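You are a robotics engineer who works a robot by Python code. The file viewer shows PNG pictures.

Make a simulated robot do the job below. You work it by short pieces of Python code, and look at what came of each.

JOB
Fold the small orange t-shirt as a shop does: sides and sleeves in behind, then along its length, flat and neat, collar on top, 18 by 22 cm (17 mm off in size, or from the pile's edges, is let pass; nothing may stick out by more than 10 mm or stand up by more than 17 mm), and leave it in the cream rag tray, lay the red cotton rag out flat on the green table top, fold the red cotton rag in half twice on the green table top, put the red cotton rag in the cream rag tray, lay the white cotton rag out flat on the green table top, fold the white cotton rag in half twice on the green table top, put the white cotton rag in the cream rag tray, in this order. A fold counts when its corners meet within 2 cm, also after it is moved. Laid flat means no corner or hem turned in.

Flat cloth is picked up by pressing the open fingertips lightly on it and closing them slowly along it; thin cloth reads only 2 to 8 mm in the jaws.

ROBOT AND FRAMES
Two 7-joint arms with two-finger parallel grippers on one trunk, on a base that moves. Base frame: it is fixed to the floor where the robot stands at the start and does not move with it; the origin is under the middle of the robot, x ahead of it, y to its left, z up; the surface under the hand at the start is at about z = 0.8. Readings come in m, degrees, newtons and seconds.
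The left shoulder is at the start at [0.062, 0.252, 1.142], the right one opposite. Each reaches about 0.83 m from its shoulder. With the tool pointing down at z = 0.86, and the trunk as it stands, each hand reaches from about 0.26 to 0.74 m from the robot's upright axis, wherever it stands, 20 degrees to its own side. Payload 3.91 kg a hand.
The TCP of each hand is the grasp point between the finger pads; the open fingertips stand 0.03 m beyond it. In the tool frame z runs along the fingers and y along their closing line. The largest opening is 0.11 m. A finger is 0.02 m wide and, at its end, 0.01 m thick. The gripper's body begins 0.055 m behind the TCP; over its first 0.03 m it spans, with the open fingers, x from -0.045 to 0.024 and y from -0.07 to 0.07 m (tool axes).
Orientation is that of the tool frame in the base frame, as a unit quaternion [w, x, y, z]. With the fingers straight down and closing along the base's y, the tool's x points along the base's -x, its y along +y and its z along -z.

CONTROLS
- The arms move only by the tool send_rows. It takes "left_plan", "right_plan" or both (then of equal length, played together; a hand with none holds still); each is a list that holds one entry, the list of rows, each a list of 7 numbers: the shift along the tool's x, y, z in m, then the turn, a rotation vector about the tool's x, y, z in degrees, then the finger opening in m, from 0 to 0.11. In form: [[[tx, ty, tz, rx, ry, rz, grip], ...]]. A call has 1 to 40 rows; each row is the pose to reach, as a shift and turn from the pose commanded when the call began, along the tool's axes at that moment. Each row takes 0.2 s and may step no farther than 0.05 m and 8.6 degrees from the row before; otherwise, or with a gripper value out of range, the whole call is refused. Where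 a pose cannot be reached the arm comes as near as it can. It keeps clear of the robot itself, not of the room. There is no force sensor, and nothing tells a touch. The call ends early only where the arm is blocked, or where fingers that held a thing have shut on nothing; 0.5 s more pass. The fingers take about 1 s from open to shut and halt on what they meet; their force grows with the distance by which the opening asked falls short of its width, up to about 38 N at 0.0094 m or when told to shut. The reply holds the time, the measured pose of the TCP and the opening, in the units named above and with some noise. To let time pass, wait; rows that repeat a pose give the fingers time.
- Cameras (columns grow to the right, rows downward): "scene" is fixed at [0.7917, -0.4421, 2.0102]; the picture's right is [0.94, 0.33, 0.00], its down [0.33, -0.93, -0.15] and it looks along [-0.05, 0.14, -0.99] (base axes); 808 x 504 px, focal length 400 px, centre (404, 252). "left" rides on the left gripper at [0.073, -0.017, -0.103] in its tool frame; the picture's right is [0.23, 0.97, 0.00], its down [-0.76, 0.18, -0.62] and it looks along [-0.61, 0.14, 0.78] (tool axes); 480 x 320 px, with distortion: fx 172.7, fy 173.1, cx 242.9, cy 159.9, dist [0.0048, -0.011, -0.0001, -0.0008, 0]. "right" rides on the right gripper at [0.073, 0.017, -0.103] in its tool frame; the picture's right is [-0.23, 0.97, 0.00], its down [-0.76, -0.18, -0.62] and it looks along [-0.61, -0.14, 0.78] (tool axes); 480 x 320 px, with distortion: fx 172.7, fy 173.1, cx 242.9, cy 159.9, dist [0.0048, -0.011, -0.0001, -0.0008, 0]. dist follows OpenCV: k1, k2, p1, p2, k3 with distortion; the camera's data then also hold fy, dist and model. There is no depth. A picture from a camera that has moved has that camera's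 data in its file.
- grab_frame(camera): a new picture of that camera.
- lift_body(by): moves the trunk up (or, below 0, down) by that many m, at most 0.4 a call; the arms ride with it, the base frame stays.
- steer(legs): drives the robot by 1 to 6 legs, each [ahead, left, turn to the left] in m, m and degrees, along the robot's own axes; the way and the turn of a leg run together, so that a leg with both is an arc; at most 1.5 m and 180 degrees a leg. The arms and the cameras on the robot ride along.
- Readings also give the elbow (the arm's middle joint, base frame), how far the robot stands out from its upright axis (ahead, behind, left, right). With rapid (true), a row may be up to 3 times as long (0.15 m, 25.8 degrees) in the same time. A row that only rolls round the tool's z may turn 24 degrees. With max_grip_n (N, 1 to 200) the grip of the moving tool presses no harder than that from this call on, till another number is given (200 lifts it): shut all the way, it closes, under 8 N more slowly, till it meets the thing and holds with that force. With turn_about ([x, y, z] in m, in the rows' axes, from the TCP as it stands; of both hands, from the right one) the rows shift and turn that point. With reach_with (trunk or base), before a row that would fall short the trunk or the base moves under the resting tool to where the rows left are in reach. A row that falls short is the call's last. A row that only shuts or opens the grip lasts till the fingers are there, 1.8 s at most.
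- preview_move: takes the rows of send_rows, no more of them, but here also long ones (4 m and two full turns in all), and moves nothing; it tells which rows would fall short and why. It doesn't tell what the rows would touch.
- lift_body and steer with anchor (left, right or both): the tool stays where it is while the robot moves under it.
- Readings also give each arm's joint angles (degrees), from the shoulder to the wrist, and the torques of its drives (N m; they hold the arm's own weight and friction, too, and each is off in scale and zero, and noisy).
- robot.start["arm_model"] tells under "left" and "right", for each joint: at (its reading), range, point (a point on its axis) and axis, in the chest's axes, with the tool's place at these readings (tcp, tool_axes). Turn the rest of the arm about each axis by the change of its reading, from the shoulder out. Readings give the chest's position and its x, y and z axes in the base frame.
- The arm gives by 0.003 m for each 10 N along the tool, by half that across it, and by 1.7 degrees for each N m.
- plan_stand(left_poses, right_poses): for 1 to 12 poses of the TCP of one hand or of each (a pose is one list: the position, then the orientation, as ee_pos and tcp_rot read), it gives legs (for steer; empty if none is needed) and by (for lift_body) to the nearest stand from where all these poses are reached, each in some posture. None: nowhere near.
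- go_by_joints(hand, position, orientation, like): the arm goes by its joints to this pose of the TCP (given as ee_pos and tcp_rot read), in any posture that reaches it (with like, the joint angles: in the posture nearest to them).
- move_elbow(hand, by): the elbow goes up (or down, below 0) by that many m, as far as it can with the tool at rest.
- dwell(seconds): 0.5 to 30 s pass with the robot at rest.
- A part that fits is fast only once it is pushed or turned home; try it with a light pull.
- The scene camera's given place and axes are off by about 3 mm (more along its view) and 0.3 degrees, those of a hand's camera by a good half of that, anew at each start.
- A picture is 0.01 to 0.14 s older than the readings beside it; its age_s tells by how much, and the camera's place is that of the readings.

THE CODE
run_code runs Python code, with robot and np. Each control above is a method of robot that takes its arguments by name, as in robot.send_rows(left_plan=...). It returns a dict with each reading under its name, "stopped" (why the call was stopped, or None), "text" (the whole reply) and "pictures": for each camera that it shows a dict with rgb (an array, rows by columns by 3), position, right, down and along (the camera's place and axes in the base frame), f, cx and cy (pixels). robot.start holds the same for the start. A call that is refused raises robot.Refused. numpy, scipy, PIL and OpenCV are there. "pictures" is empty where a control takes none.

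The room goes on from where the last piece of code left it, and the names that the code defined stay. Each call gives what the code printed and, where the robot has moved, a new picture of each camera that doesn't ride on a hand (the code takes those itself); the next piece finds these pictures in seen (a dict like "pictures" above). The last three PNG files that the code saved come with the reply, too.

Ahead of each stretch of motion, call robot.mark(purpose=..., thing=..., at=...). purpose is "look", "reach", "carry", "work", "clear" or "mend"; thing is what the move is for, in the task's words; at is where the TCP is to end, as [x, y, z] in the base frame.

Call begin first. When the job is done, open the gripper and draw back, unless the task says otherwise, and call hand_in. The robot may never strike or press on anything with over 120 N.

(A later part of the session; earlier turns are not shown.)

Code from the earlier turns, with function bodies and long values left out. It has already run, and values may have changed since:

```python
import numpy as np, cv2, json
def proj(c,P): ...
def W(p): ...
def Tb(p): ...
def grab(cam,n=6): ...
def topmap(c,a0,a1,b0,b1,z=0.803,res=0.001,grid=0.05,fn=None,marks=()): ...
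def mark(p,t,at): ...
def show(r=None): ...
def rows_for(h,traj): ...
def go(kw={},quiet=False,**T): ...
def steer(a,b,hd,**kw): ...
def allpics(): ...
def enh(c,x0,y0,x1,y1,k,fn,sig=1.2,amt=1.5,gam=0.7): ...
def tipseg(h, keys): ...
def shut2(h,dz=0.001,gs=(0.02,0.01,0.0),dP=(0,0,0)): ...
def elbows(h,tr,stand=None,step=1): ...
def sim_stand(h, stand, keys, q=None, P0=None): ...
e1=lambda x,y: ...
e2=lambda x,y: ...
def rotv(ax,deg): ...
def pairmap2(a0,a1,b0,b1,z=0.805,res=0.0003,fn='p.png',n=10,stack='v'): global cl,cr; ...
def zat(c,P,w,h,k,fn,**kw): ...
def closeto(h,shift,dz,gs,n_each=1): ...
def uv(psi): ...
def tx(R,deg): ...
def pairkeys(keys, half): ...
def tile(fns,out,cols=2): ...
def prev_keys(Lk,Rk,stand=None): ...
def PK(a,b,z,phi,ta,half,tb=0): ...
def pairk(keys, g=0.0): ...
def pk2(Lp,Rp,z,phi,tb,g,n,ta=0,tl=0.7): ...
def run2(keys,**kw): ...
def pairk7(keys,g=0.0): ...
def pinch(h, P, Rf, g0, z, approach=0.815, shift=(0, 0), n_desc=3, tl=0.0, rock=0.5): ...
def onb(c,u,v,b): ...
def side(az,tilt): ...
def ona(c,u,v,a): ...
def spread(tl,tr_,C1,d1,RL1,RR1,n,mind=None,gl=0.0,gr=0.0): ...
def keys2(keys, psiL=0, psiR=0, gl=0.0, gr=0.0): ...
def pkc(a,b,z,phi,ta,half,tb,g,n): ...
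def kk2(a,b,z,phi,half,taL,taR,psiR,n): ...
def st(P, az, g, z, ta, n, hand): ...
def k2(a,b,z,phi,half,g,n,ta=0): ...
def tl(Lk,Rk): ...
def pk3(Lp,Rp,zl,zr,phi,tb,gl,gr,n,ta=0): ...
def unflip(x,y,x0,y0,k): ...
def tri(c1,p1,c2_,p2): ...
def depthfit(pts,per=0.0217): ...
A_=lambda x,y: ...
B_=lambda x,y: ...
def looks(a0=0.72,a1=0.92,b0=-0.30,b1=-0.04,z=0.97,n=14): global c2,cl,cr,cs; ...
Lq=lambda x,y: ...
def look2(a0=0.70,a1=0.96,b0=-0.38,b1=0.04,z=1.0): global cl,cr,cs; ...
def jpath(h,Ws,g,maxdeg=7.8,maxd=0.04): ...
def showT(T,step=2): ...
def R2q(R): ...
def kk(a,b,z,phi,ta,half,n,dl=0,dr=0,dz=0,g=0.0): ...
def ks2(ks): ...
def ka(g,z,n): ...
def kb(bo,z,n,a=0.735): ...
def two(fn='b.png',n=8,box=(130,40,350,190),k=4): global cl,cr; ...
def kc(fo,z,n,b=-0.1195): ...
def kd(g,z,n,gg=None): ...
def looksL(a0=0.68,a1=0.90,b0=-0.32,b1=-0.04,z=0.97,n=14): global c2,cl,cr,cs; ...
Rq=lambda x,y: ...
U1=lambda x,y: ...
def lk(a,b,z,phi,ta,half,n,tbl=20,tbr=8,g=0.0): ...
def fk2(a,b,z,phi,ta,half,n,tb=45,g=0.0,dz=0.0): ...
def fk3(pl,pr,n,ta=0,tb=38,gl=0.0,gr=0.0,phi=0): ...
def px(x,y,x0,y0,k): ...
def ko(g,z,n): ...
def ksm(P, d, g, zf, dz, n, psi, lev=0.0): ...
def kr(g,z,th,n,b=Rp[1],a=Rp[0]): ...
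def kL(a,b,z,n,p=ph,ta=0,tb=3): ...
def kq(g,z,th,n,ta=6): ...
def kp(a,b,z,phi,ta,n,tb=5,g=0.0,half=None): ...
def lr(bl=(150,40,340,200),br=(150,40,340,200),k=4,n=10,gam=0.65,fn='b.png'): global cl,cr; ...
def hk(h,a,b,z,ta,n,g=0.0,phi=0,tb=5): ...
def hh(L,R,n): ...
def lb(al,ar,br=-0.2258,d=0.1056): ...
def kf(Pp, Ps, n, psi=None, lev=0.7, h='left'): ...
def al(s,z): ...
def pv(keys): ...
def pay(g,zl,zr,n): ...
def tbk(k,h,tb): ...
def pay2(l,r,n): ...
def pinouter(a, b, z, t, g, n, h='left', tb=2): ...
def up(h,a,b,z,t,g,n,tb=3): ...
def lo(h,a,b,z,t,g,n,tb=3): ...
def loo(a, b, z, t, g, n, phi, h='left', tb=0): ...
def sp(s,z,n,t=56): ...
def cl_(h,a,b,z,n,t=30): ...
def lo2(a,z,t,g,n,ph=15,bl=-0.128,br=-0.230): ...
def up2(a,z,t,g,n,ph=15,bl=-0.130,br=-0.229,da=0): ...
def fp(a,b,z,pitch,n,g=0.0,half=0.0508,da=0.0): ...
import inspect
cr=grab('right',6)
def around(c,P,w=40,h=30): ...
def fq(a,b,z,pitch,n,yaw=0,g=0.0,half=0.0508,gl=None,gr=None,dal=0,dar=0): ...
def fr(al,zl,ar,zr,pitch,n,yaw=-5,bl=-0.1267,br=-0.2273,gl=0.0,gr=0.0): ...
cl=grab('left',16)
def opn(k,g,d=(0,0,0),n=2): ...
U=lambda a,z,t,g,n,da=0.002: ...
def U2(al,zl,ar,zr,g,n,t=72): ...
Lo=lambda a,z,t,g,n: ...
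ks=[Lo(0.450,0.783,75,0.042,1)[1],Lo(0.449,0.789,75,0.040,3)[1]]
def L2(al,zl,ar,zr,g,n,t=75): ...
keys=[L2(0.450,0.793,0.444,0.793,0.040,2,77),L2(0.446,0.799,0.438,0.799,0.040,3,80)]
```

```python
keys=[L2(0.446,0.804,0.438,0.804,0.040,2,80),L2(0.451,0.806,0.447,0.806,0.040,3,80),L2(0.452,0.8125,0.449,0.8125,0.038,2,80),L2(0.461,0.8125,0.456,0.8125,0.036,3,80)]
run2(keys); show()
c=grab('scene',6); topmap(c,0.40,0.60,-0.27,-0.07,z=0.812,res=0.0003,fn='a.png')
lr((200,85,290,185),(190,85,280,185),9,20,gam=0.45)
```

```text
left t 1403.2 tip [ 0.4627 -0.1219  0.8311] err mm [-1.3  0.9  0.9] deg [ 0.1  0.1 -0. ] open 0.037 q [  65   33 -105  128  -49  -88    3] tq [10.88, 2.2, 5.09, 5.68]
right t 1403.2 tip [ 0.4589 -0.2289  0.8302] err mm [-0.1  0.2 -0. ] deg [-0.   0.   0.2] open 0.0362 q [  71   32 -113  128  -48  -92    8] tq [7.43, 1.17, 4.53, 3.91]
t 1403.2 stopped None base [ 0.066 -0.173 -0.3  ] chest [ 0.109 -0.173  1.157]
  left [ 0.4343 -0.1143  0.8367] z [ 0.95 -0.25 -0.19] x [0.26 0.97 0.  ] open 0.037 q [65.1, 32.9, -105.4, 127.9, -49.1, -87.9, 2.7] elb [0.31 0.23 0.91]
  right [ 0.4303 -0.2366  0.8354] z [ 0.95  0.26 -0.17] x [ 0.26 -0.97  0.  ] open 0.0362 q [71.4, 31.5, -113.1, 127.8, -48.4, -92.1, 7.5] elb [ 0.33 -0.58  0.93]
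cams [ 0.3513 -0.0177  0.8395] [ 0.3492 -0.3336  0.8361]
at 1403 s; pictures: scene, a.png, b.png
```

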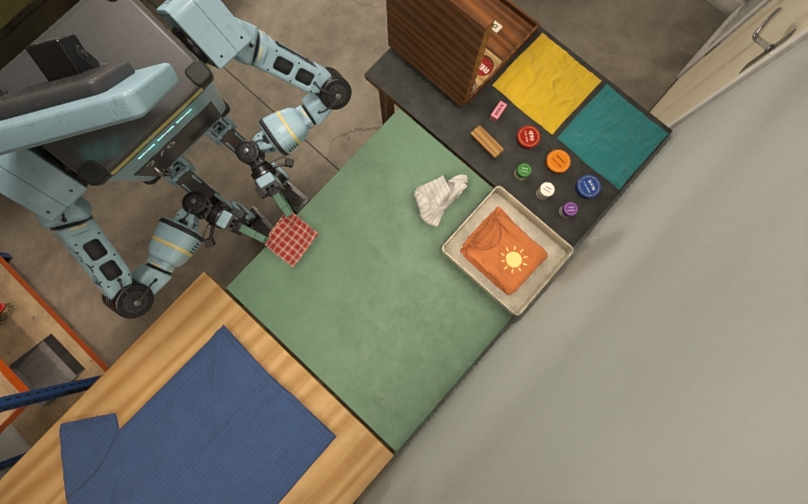

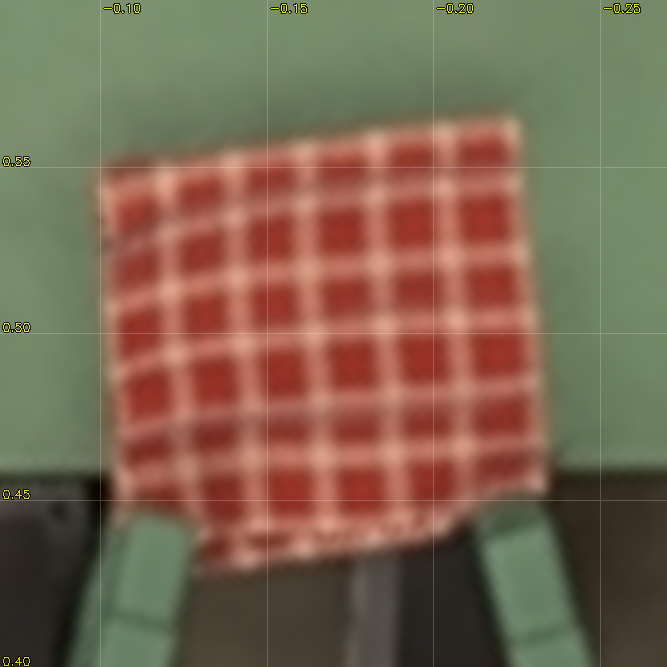

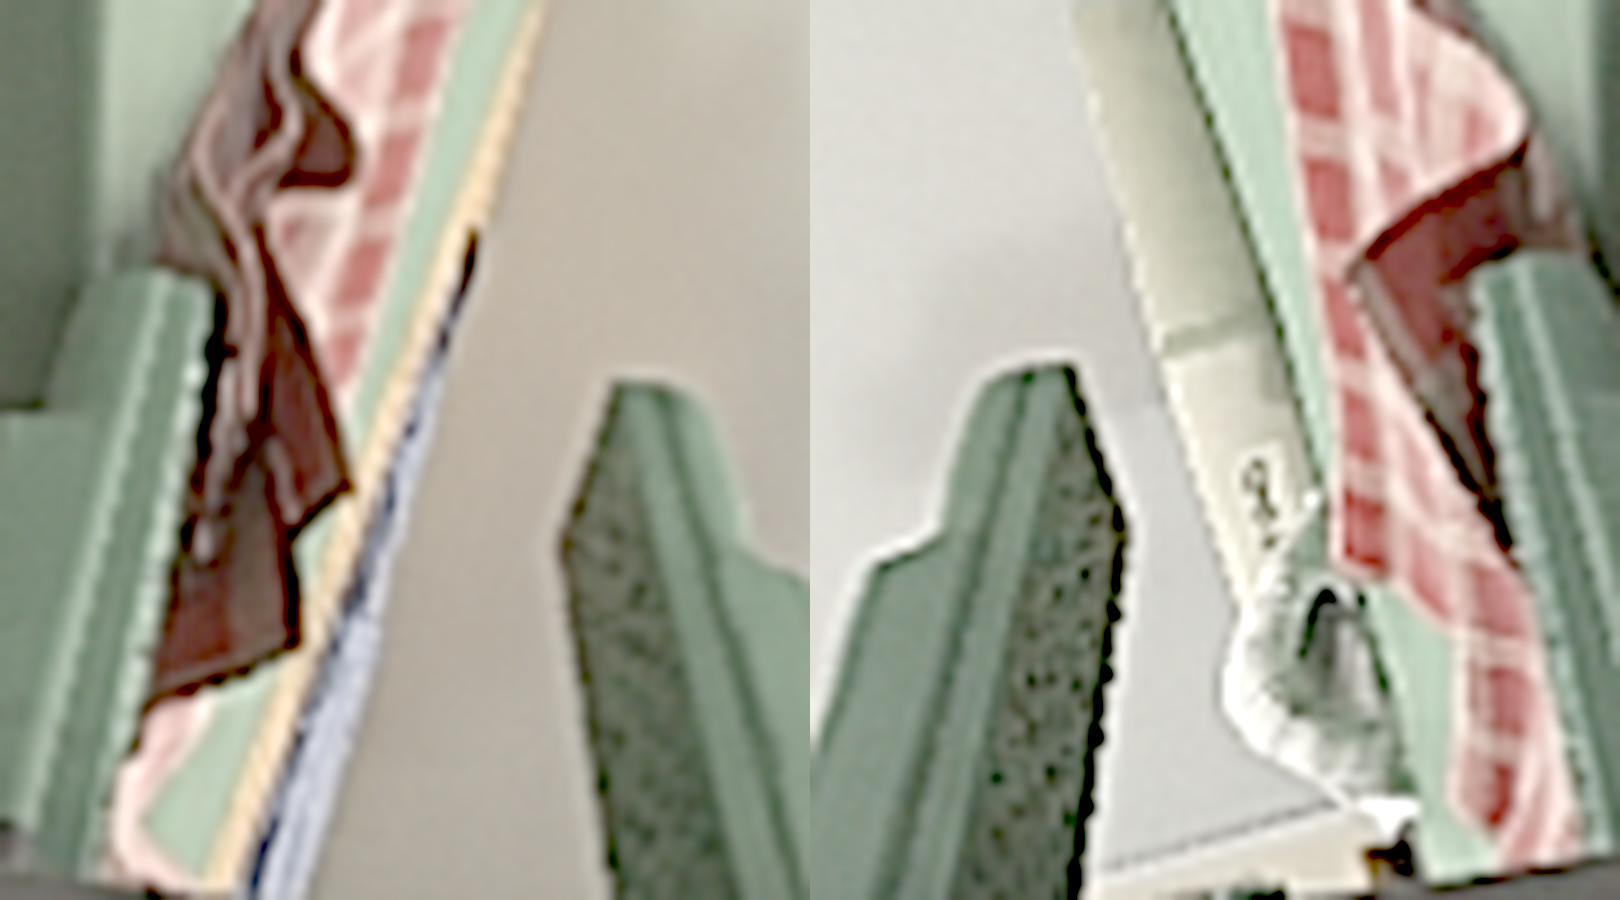

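```python
cr=grab('right',40); cl=grab('left',30)
enh(cr,235,65,290,150,12,'r.png',gam=0.5); enh(cl,205,90,260,175,12,'l.png',gam=0.45); tile(['l.png','r.png'],'b.png')
for P in [(0.4577,-0.24,0.801),(0.47,-0.24,0.803),(0.48,-0.24,0.803),(0.46,-0.24,0.812),(0.455,-0.24,0.822),(0.445,-0.24,0.815)]:
    print(P,((proj(cr,W(np.array(P)))-[235,65])*12+[660,0]).round())
```

```text
(0.4577, -0.24, 0.801) [1136.  578.]
(0.47, -0.24, 0.803) [1051.  483.]
(0.48, -0.24, 0.803) [1009.  406.]
(0.46, -0.24, 0.812) [970. 604.]
(0.455, -0.24, 0.822) [848. 691.]
(0.445, -0.24, 0.815) [992. 759.]
at 1403 s; pictures: b.png
```

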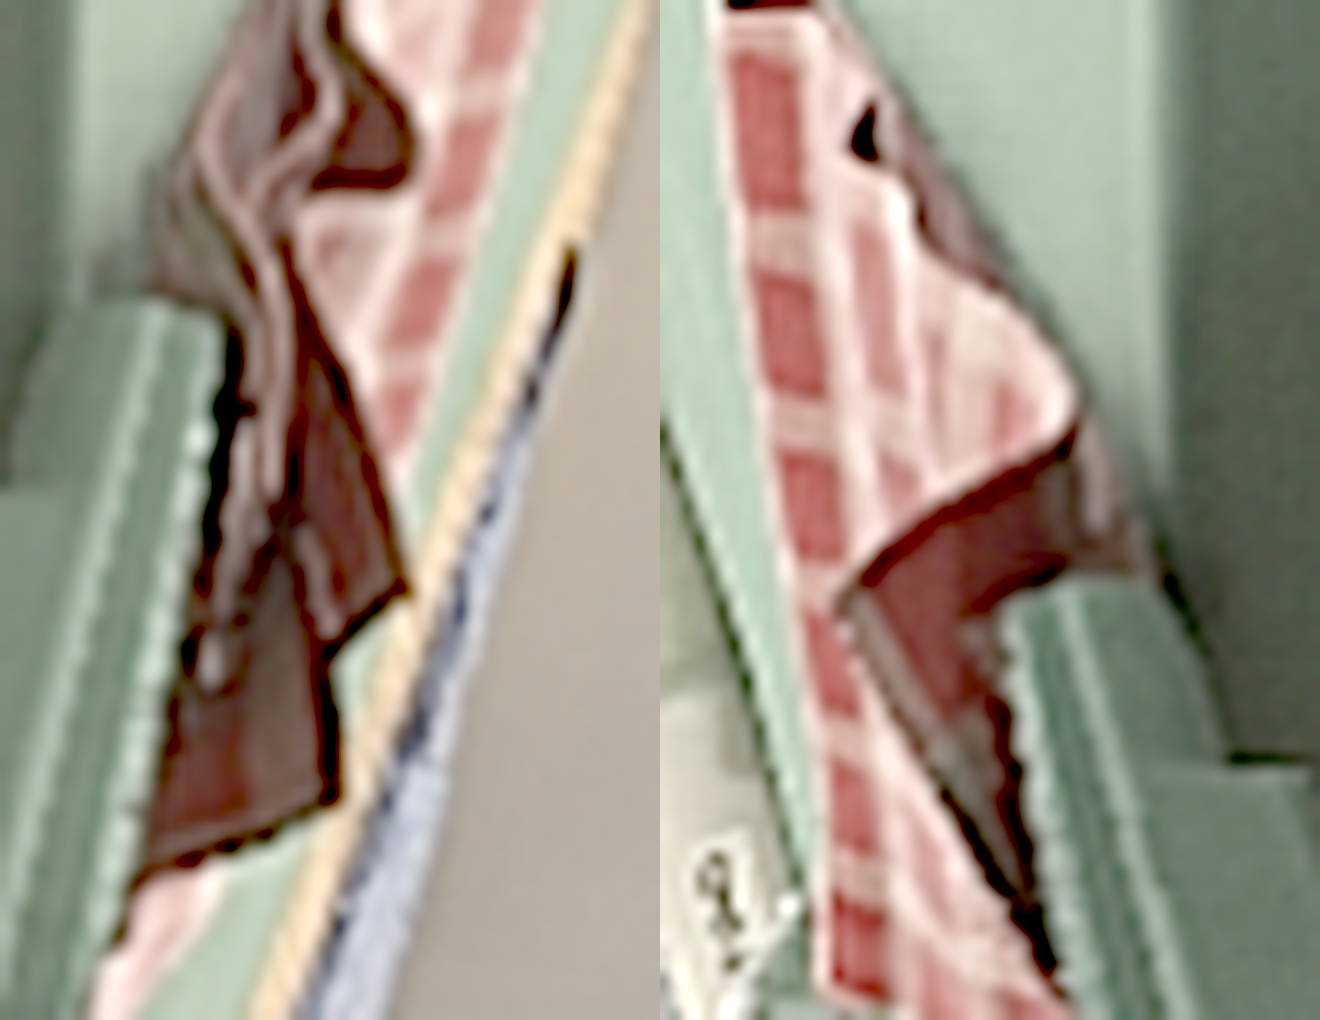

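```python
for nm,p in (('A',(405,590)),('B?',(335,800)),('l1',(245,420)),('l2',(210,670))):
    print(nm,[Tb(np.array(onb(cl,205+p[0]/12,90+p[1]/12,b))).round(4) if False else onb(cl,205+p[0]/12,90+p[1]/12,b) for b in (-0.112,-0.125)])
keys=[L2(0.461,0.8125,0.450,0.8125,0.024,2,80),L2(0.461,0.8125,0.440,0.8125,0.014,2,80.3),L2(0.461,0.8125,0.436,0.8115,0.004,2,80),L2(0.461,0.8125,0.436,0.8115,0.0,3,80.3)]
kr=[L2(0,0,0.450,0.8125,0.036,2,80)[1],L2(0,0,0.440,0.8125,0.036,2,80)[1],L2(0,0,0.435,0.8115,0.038,2,80)[1],L2(0,0,0.435,0.811,0.038,3,80)[1]]
keys=[(k[0],r) for k,r in zip(keys,kr)]
run2(keys); show()
c=grab('scene',6); topmap(c,0.40,0.60,-0.27,-0.07,z=0.812,res=0.0003,fn='a.png')
lr((210,85,300,185),(200,75,290,175),9,20,gam=0.45)
```

```text
A [array([ 0.4417, -0.112 ,  0.8308]), array([ 0.4542, -0.125 ,  0.8296])]
B? [array([ 0.4242, -0.112 ,  0.8312]), array([ 0.4343, -0.125 ,  0.8301])]
l1 [array([ 0.4522, -0.112 ,  0.817 ]), array([ 0.4661, -0.125 ,  0.8139])]
l2 [array([ 0.4308, -0.112 ,  0.8216]), array([ 0.4417, -0.125 ,  0.8191])]
left t 1405.3 tip [ 0.4609 -0.1209  0.8147] err mm [-0.2  1.   2. ] deg [-0.3 -0.3  0.2] open 0.0031 q [  64   32 -107  125  -52  -88    6] tq [7.1, 1.77, 2.26, 5.5]
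right t 1405.3 tip [ 0.4381 -0.229   0.8303] err mm [-0.1  0.1  0.6] deg [-0.   0.   0.2] open 0.0362 q [  70   31 -115  129  -51  -95    6] tq [7.15, 0.97, 3.49, 4.01]
t 1405.3 stopped None base [ 0.066 -0.173 -0.3  ] chest [ 0.109 -0.173  1.156]
  left [ 0.4323 -0.1134  0.8199] z [ 0.95 -0.25 -0.17] x [ 0.25  0.97 -0.  ] open 0.0031 q [64.5, 32.5, -107.1, 124.8, -51.6, -87.6, 5.8] elb [0.31 0.23 0.91]
  right [ 0.4096 -0.2367  0.8355] z [ 0.95  0.26 -0.17] x [ 0.26 -0.97  0.  ] open 0.0362 q [70.1, 30.8, -115.2, 129.4, -50.8, -95.1, 6.5] elb [ 0.33 -0.57  0.92]
cams [ 0.349  -0.0167  0.8207] [ 0.3282 -0.3337  0.8363]
at 1405 s; pictures: scene, a.png, b.png
```

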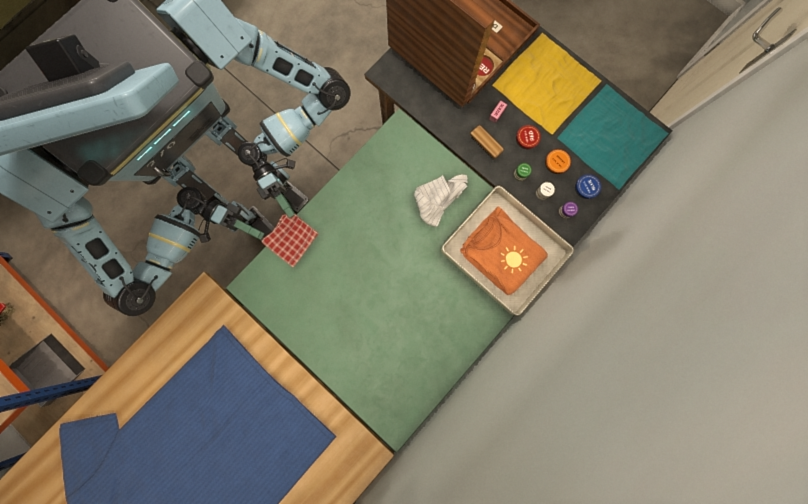

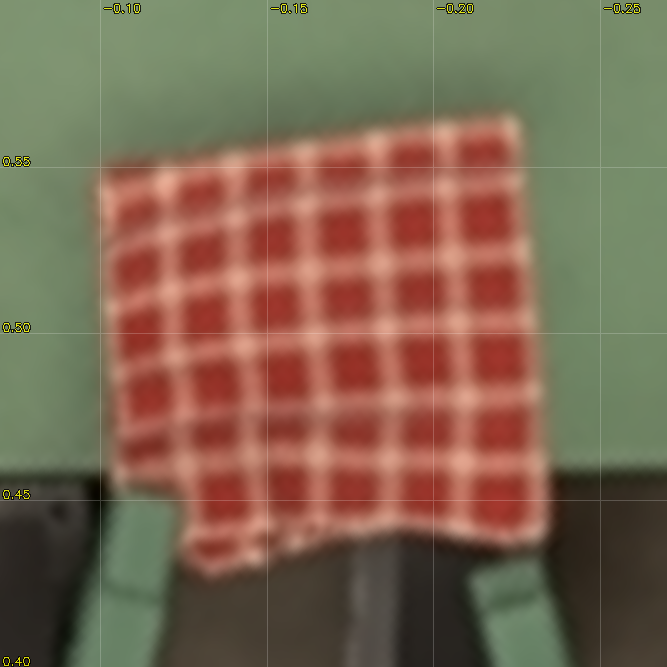

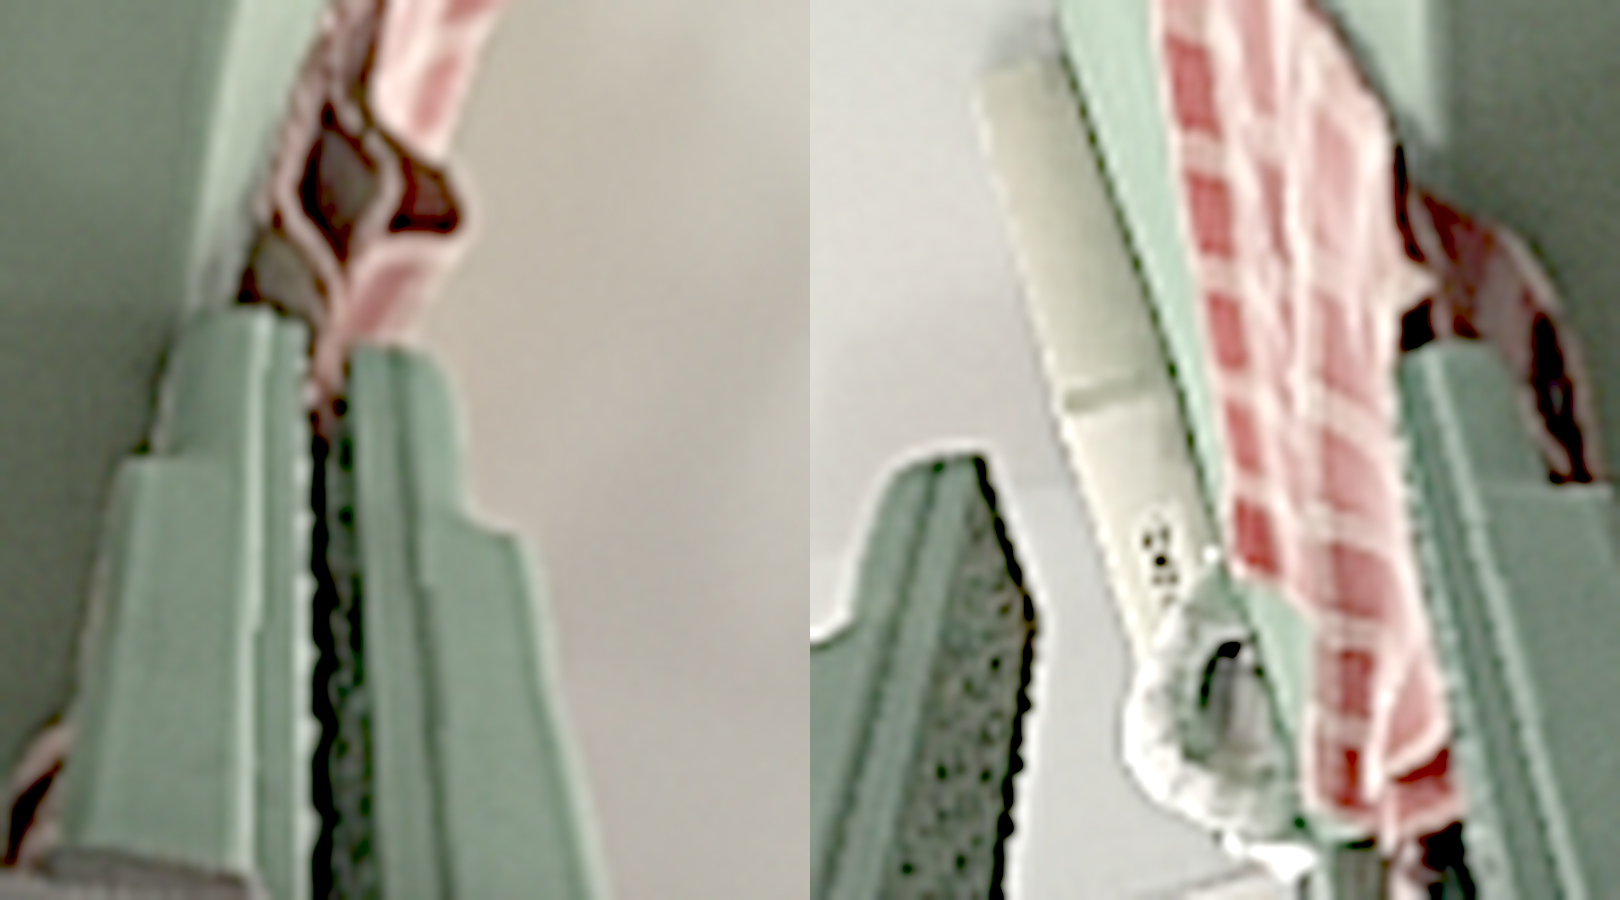

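```python
Rr=lambda a,z,t,g,n,ph=6: lo2(a,z,t,g,n,ph=ph,br=-0.229)[1]
ks=[Rr(0.428,0.800,81,0.040,2,13),Rr(0.428,0.782,83,0.046,2,9),Rr(0.447,0.781,85,0.046,3),Rr(0.456,0.781,85,0.046,3)]
tr=tipseg('right',ks)
print(robot.preview_move(right_plan=[rows_for('right',tr)])['text'][:200])
go(left=tipseg('left',[L2(0.461,0.8145,0,0,0,10,80)[0]]),right=tr); show()
lr((210,85,300,185),(200,75,290,175),9,20,gam=0.45)
```

```text
every row is in reach
left t 1407.6 tip [ 0.4609 -0.121   0.8146] err mm [-0.1  1.1  0. ] deg [ 0.1 -0.2 -0.3] open 0.0031 q [  65   33 -107  125  -51  -87    5] tq [9.02, 2.0, 3.89, 6.72]
right t 1407.6 tip [ 0.4583 -0.2284  0.8042] err mm [0.3 0.4 0.4] deg [0.1 0.1 0.1] open 0.0463 q [  61   26 -108  117  -57  -97    8] tq [6.76, -0.31, 4.07, 4.3]
t 1407.6 stopped None base [ 0.066 -0.173 -0.3  ] chest [ 0.109 -0.173  1.156]
  left [ 0.4324 -0.1132  0.8201] z [ 0.95 -0.26 -0.18] x [0.26 0.96 0.  ] open 0.0031 q [64.8, 32.8, -107.2, 125.2, -51.0, -87.2, 5.4] elb [0.31 0.23 0.91]
  right [ 0.4286 -0.2315  0.8069] z [ 0.99  0.11 -0.09] x [ 0.11 -0.99 -0.  ] open 0.0463 q [61.1, 26.3, -107.5, 117.3, -57.4, -96.8, 8.1] elb [ 0.3  -0.55  0.89]
cams [ 0.3501 -0.016   0.8223] [ 0.3333 -0.3144  0.7984]
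at 1408 s; pictures: scene, b.png
```

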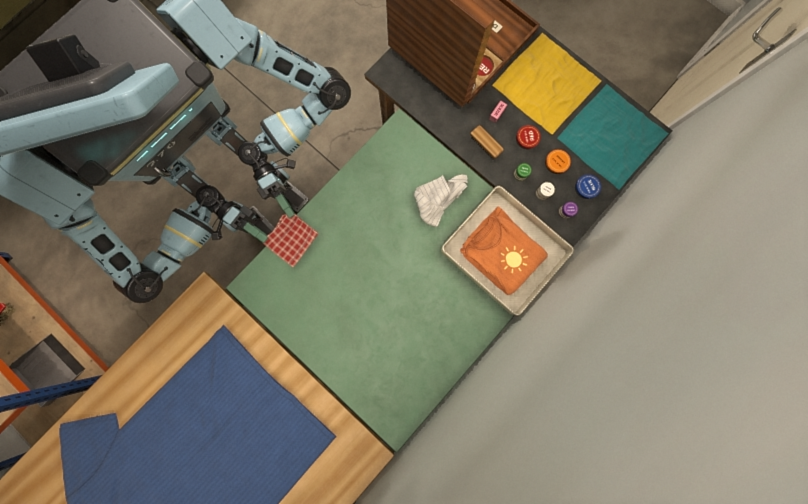

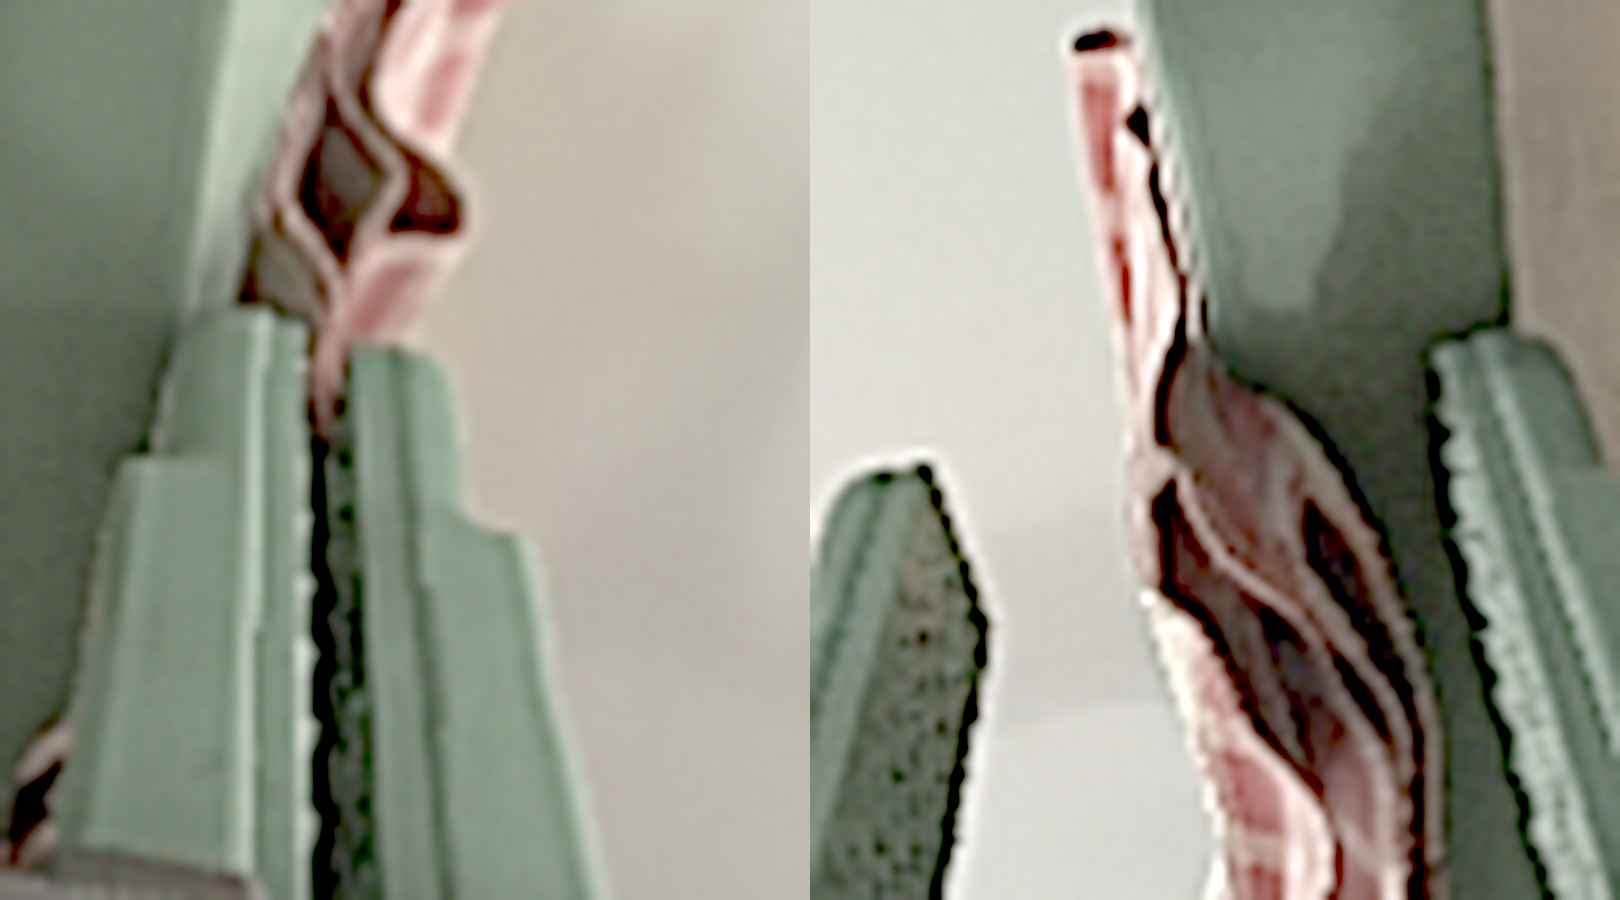

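```python
for p in ((1285,400),(1165,455),(1205,335),(1440,350)): print(p,onb(cr,200+(p[0]-810)/9,75+p[1]/9,-0.24))
ks=[Rr(0.457,0.790,85,0.042,3),Rr(0.455,0.797,85,0.038,3),Rr(0.4545,0.802,85,0.034,2)]
go(right=tipseg('right',ks)); show()
lr((210,85,300,185),(200,75,290,175),9,20,gam=0.45)
```

```text
(1285, 400) [ 0.4541 -0.24    0.7931]
(1165, 455) [ 0.4503 -0.24    0.8045]
(1205, 335) [ 0.4689 -0.24    0.7986]
(1440, 350) [ 0.4557 -0.24    0.7787]
right t 1409.8 tip [ 0.4562 -0.2283  0.8189] err mm [ 0.2  0.4 -0. ] deg [-0.2 -0.1  0.2] open 0.0331 q [  61   27 -107  120  -57  -98    6] tq [6.54, -0.07, 3.85, 4.73]
t 1409.8 stopped None base [ 0.066 -0.173 -0.3  ] chest [ 0.109 -0.173  1.156]
  left [ 0.4324 -0.1132  0.8201] z [ 0.95 -0.26 -0.18] x [0.26 0.96 0.  ] open 0.0031 q [64.8, 32.8, -107.2, 125.3, -51.0, -87.2, 5.4] elb [0.31 0.23 0.91]
  right [ 0.4264 -0.2316  0.8215] z [ 0.99  0.11 -0.09] x [ 0.11 -0.99  0.  ] open 0.0331 q [61.4, 26.6, -107.0, 120.0, -57.4, -97.6, 5.5] elb [ 0.3  -0.55  0.89]
cams [ 0.3499 -0.016   0.8223] [ 0.3313 -0.3148  0.8132]
at 1410 s; pictures: scene, b.png
```

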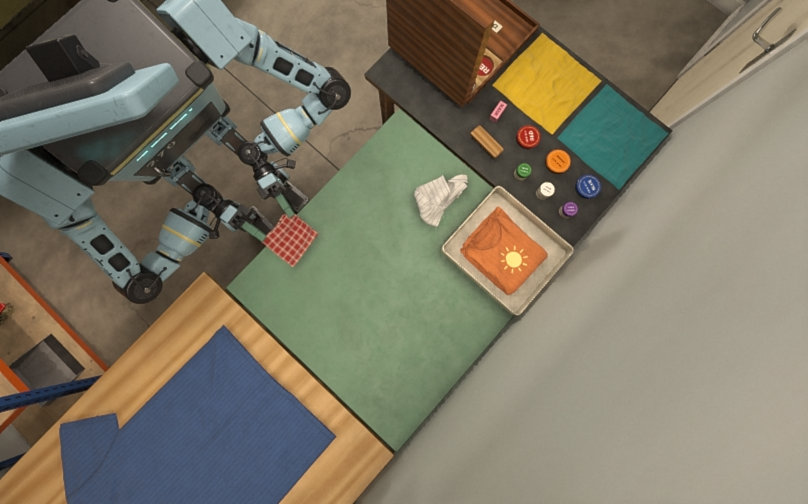

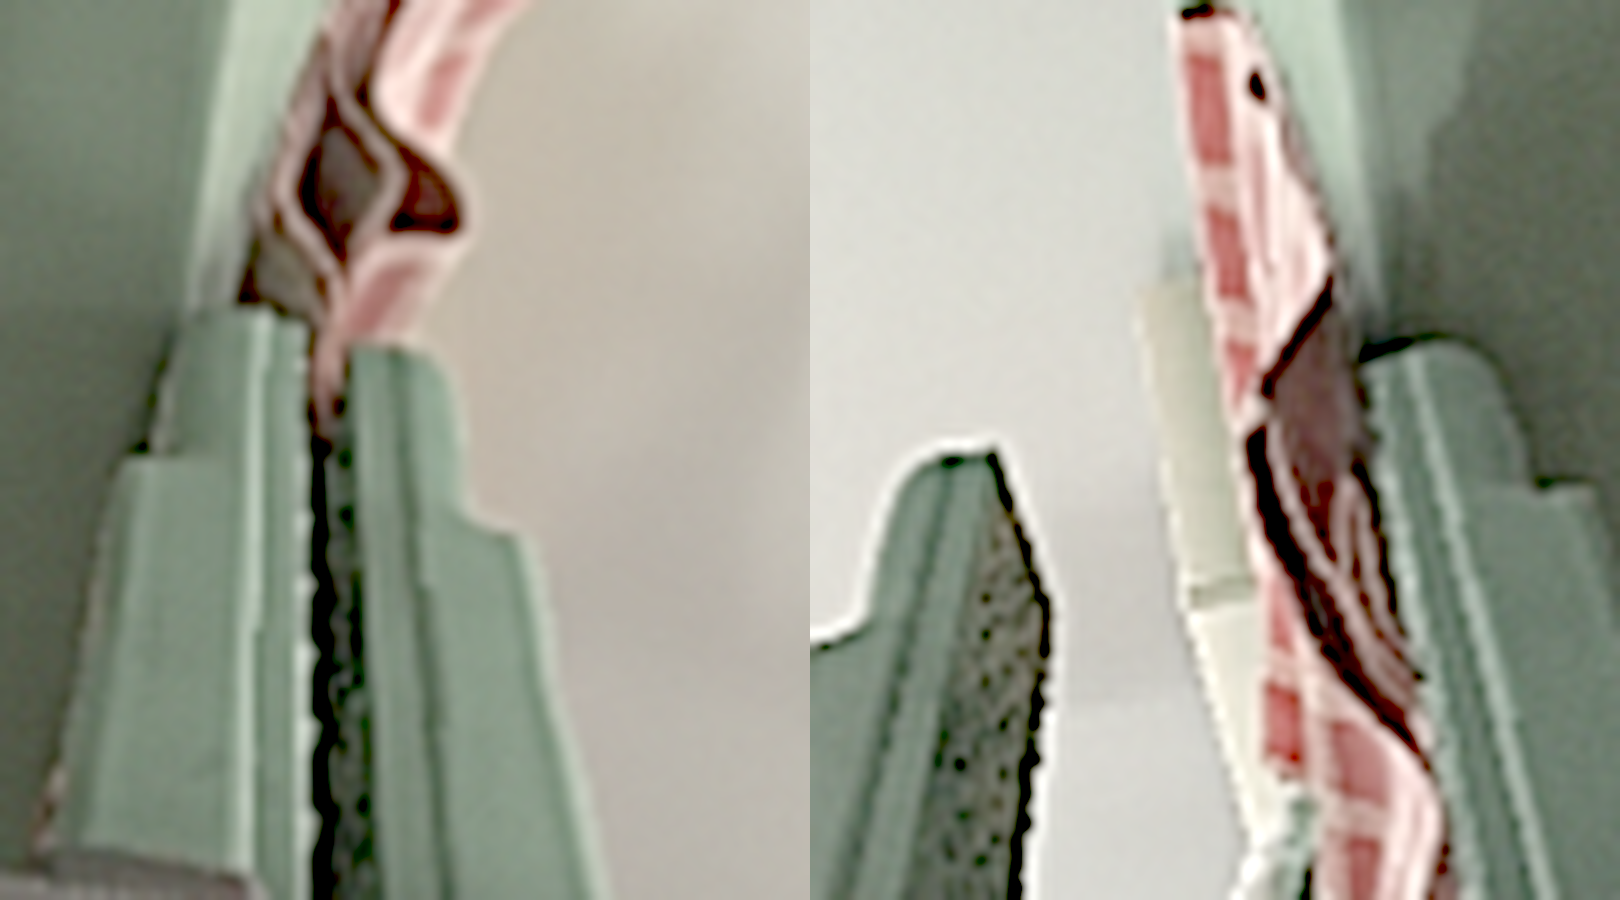

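```python
ks=[Rr(0.4595,0.8025,85,0.028,3)]
go(right=tipseg('right',ks))
cr=grab('right',16); enh(cr,230,85,290,175,9,'a.png',gam=0.45)
show()
```

```text
right t 1410.6 tip [ 0.4601 -0.2286  0.8168] err mm [-0.7  0.2  0.2] deg [-0.2 -0.2  0.1] open 0.0281 q [  62   27 -107  119  -57  -97    6] tq [6.86, 0.36, 4.58, 3.64]
t 1410.6 stopped None base [ 0.066 -0.173 -0.3  ] chest [ 0.109 -0.174  1.156]
  left [ 0.4322 -0.1132  0.8202] z [ 0.95 -0.26 -0.18] x [0.26 0.96 0.  ] open 0.0031 q [64.8, 32.8, -107.2, 125.2, -51.0, -87.2, 5.4] elb [0.31 0.23 0.91]
  right [ 0.4303 -0.2317  0.8193] z [ 0.99  0.11 -0.08] x [ 0.11 -0.99  0.  ] open 0.0281 q [61.6, 26.7, -106.7, 119.4, -57.1, -97.0, 5.9] elb [ 0.3  -0.55  0.89]
at 1411 s; pictures: scene, a.png
```

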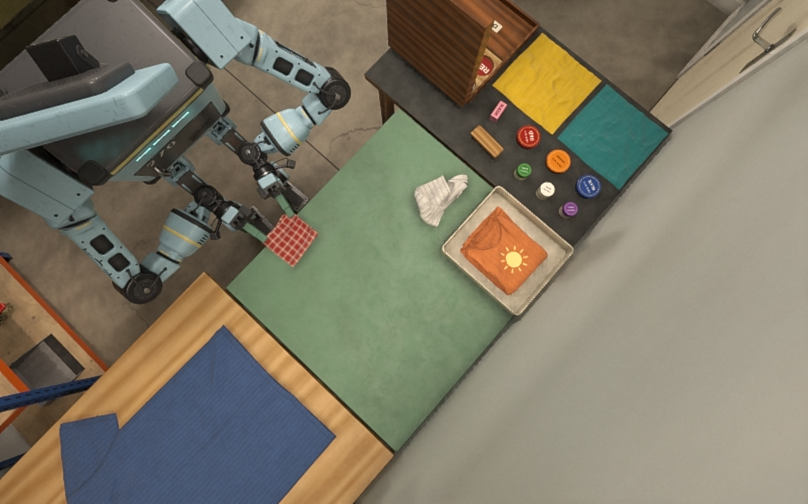

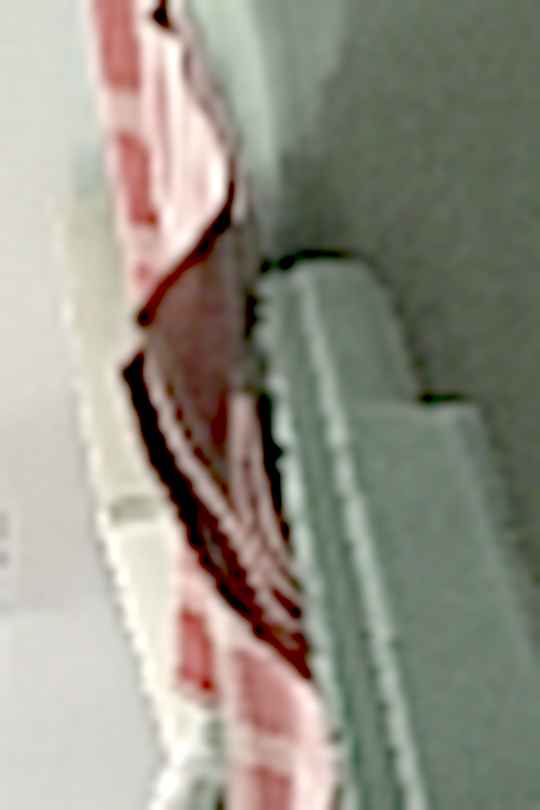

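```python
ks=[Rr(0.4585,0.8025,85,0.016,2),Rr(0.458,0.803,84.7,0.005,2),Rr(0.458,0.8035,85,0.0,3)]
go(right=tipseg('right',ks)); show()
c=grab('scene',6); topmap(c,0.40,0.60,-0.27,-0.07,z=0.808,res=0.0003,fn='a.png')
lr((210,85,300,185),(200,75,290,175),9,12,gam=0.45)
import linecache
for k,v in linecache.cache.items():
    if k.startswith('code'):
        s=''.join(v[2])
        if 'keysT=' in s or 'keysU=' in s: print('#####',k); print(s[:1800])
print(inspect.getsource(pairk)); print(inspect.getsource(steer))
```

```text
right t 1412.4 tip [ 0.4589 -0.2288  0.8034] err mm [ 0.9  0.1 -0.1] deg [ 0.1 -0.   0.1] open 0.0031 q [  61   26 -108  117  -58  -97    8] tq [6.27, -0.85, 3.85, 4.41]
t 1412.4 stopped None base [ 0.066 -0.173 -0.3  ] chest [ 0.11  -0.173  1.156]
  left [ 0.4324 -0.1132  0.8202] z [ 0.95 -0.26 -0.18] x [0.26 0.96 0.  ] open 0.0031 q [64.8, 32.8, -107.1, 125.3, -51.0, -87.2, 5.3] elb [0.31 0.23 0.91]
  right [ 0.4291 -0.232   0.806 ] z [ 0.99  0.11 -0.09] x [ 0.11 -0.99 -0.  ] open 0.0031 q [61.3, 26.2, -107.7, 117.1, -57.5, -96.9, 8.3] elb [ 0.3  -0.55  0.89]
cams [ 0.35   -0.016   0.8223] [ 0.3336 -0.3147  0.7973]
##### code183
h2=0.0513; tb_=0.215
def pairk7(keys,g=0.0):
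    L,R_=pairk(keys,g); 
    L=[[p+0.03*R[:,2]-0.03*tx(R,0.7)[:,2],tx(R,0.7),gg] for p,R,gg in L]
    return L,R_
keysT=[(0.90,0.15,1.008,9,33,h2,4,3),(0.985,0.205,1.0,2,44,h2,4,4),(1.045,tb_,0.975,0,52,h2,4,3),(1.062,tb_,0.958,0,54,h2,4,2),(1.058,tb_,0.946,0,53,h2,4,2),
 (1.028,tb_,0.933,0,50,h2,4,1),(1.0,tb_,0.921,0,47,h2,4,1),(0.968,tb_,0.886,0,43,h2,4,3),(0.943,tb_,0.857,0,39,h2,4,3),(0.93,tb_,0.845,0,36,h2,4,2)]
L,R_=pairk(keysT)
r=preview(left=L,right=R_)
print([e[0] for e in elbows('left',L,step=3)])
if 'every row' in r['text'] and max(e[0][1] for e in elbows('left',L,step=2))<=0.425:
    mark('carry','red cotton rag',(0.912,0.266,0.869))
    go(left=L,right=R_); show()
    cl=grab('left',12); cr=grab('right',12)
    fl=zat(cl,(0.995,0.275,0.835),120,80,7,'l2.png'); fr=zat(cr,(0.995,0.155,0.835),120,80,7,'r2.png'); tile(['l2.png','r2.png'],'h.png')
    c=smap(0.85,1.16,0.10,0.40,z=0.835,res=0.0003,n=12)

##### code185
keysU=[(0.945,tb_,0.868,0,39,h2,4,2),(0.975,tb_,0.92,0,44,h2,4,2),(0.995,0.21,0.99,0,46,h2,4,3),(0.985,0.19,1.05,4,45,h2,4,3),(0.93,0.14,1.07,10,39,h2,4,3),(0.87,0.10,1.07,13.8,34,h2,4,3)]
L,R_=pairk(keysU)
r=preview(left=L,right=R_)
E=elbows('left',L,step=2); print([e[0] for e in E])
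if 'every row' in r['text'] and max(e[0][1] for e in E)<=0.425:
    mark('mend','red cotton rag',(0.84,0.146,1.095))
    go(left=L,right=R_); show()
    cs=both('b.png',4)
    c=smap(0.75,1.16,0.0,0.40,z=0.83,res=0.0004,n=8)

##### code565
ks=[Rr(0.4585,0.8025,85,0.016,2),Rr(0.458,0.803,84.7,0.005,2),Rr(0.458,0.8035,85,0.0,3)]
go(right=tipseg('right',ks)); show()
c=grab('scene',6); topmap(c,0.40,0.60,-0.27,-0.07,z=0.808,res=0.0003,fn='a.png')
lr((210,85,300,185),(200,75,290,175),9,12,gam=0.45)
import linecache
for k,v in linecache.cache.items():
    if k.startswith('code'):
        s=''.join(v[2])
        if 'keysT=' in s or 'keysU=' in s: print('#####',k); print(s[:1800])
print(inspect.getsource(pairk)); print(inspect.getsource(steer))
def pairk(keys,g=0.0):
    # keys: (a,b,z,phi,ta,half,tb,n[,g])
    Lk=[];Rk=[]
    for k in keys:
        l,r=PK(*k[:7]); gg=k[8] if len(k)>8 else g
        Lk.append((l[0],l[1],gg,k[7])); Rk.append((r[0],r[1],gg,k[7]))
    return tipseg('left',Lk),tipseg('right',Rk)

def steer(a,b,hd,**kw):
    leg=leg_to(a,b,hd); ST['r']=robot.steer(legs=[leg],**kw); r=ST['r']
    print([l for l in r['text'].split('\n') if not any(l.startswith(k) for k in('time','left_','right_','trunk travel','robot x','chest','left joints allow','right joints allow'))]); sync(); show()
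at 1412 s; pictures: scene, a.png, b.png
```

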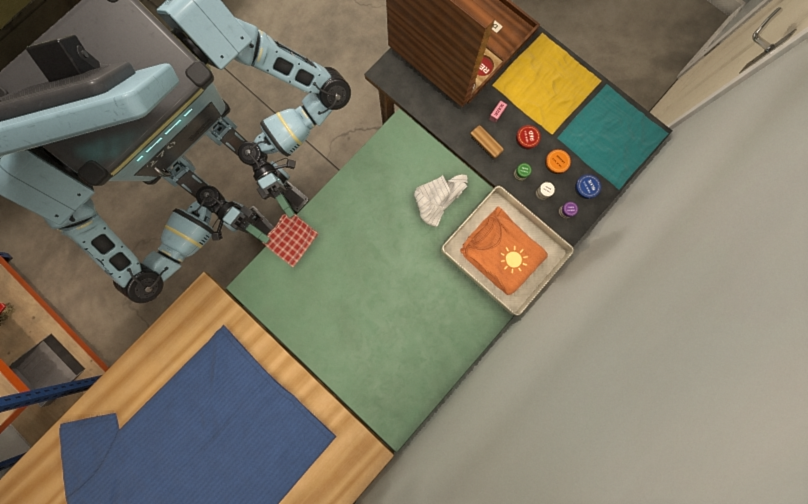

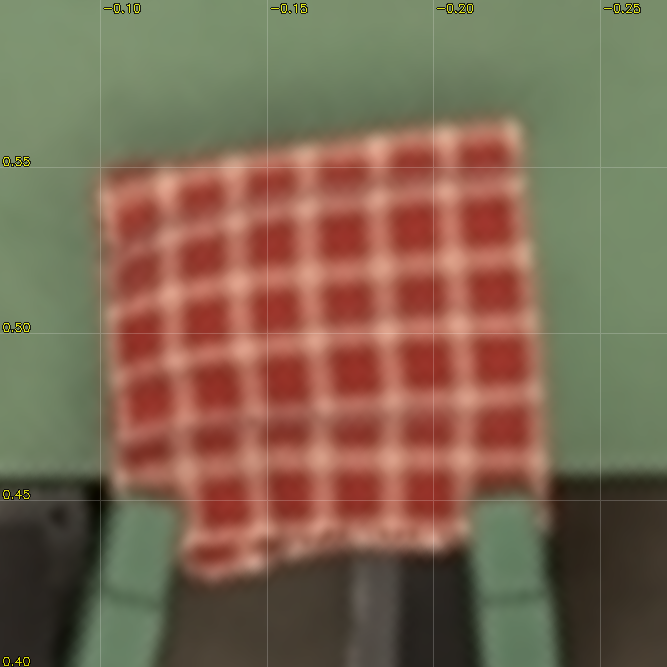

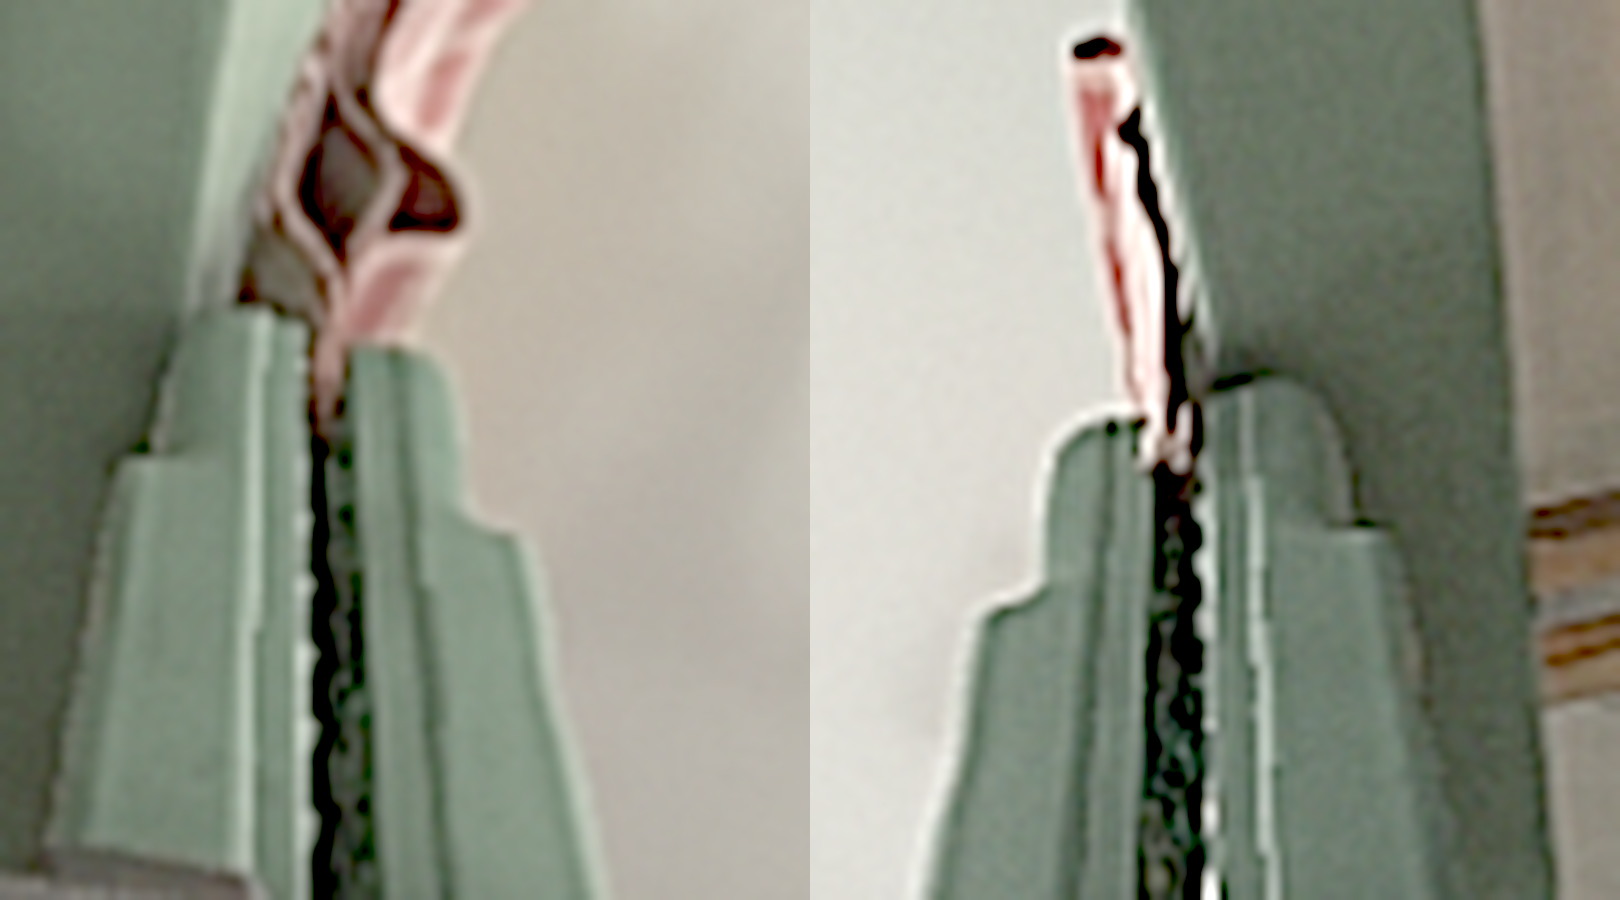

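```python
G0l=rotv(np.array([0,-1.,0]),-5)@lo2(0,0,80,0,1)[0][1]
G0r=rotv(np.array([0,-1.,0]),-10)@lo2(0,0,85,0,1,ph=6)[1][1]
def gq(a,b,z,pitch,n,yaw=0,g=0.0,half=0.0530,dd=0.002,xr=0):
    Z=rotv(np.array([0,0,1.]),yaw); T=Z@rotv(np.array([0,-1.,0]),pitch-75)
    c=np.array([a,b,z]); e=Z@np.array([0,half,0]); 
    f=T@np.array([np.sin(np.radians(75)),0,-np.cos(np.radians(75))])
    Rr_=T@G0r; Rr_=rotv(Rr_[:,1]*np.sign(Rr_[2,1]),xr)@Rr_
    return ((c+e+f*dd,T@G0l,g,n),(c-e-f*dd,Rr_,g,n))
keys=[gq(0.459,-0.1755,0.825,78,2),gq(0.475,-0.1755,0.86,68,3),gq(0.52,-0.175,0.915,55,3),gq(0.58,-0.174,0.975,48,3),gq(0.625,-0.173,1.005,45,3)]
print(pv(keys)[:200])
L,R=ks2(keys)
print(elbows('left',L,step=4)); print(elbows('right',R,step=4))
```

```text
every row is in reach
[([0.31, 0.23, 0.91], 0, [66, 33, -106, 128, -49, -88, 3]), ([0.34, 0.24, 0.93], 0, [72, 34, -98, 137, -27, -90, -3]), ([0.39, 0.24, 1.0], 0, [86, 33, -77, 136, 17, -90, -10]), ([0.41, 0.22, 1.04], 0, [95, 31, -66, 122, 39, -87, -19]), ([0.42, 0.22, 1.05], 0, [96, 30, -65, 119, 42, -87, -22])]
[([0.3, -0.55, 0.89], 0, [63, 27, -106, 122, -53, -98, 4]), ([0.33, -0.55, 0.91], 0, [68, 27, -95, 135, -30, -101, -5]), ([0.38, -0.54, 0.95], 0, [78, 24, -71, 134, 9, -105, -15]), ([0.41, -0.52, 1.0], 0, [87, 20, -58, 121, 27, -104, -24]), ([0.42, -0.51, 1.01], 0, [89, 19, -57, 117, 29, -103, -26])]
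at 1412 s; pictures: scene
```

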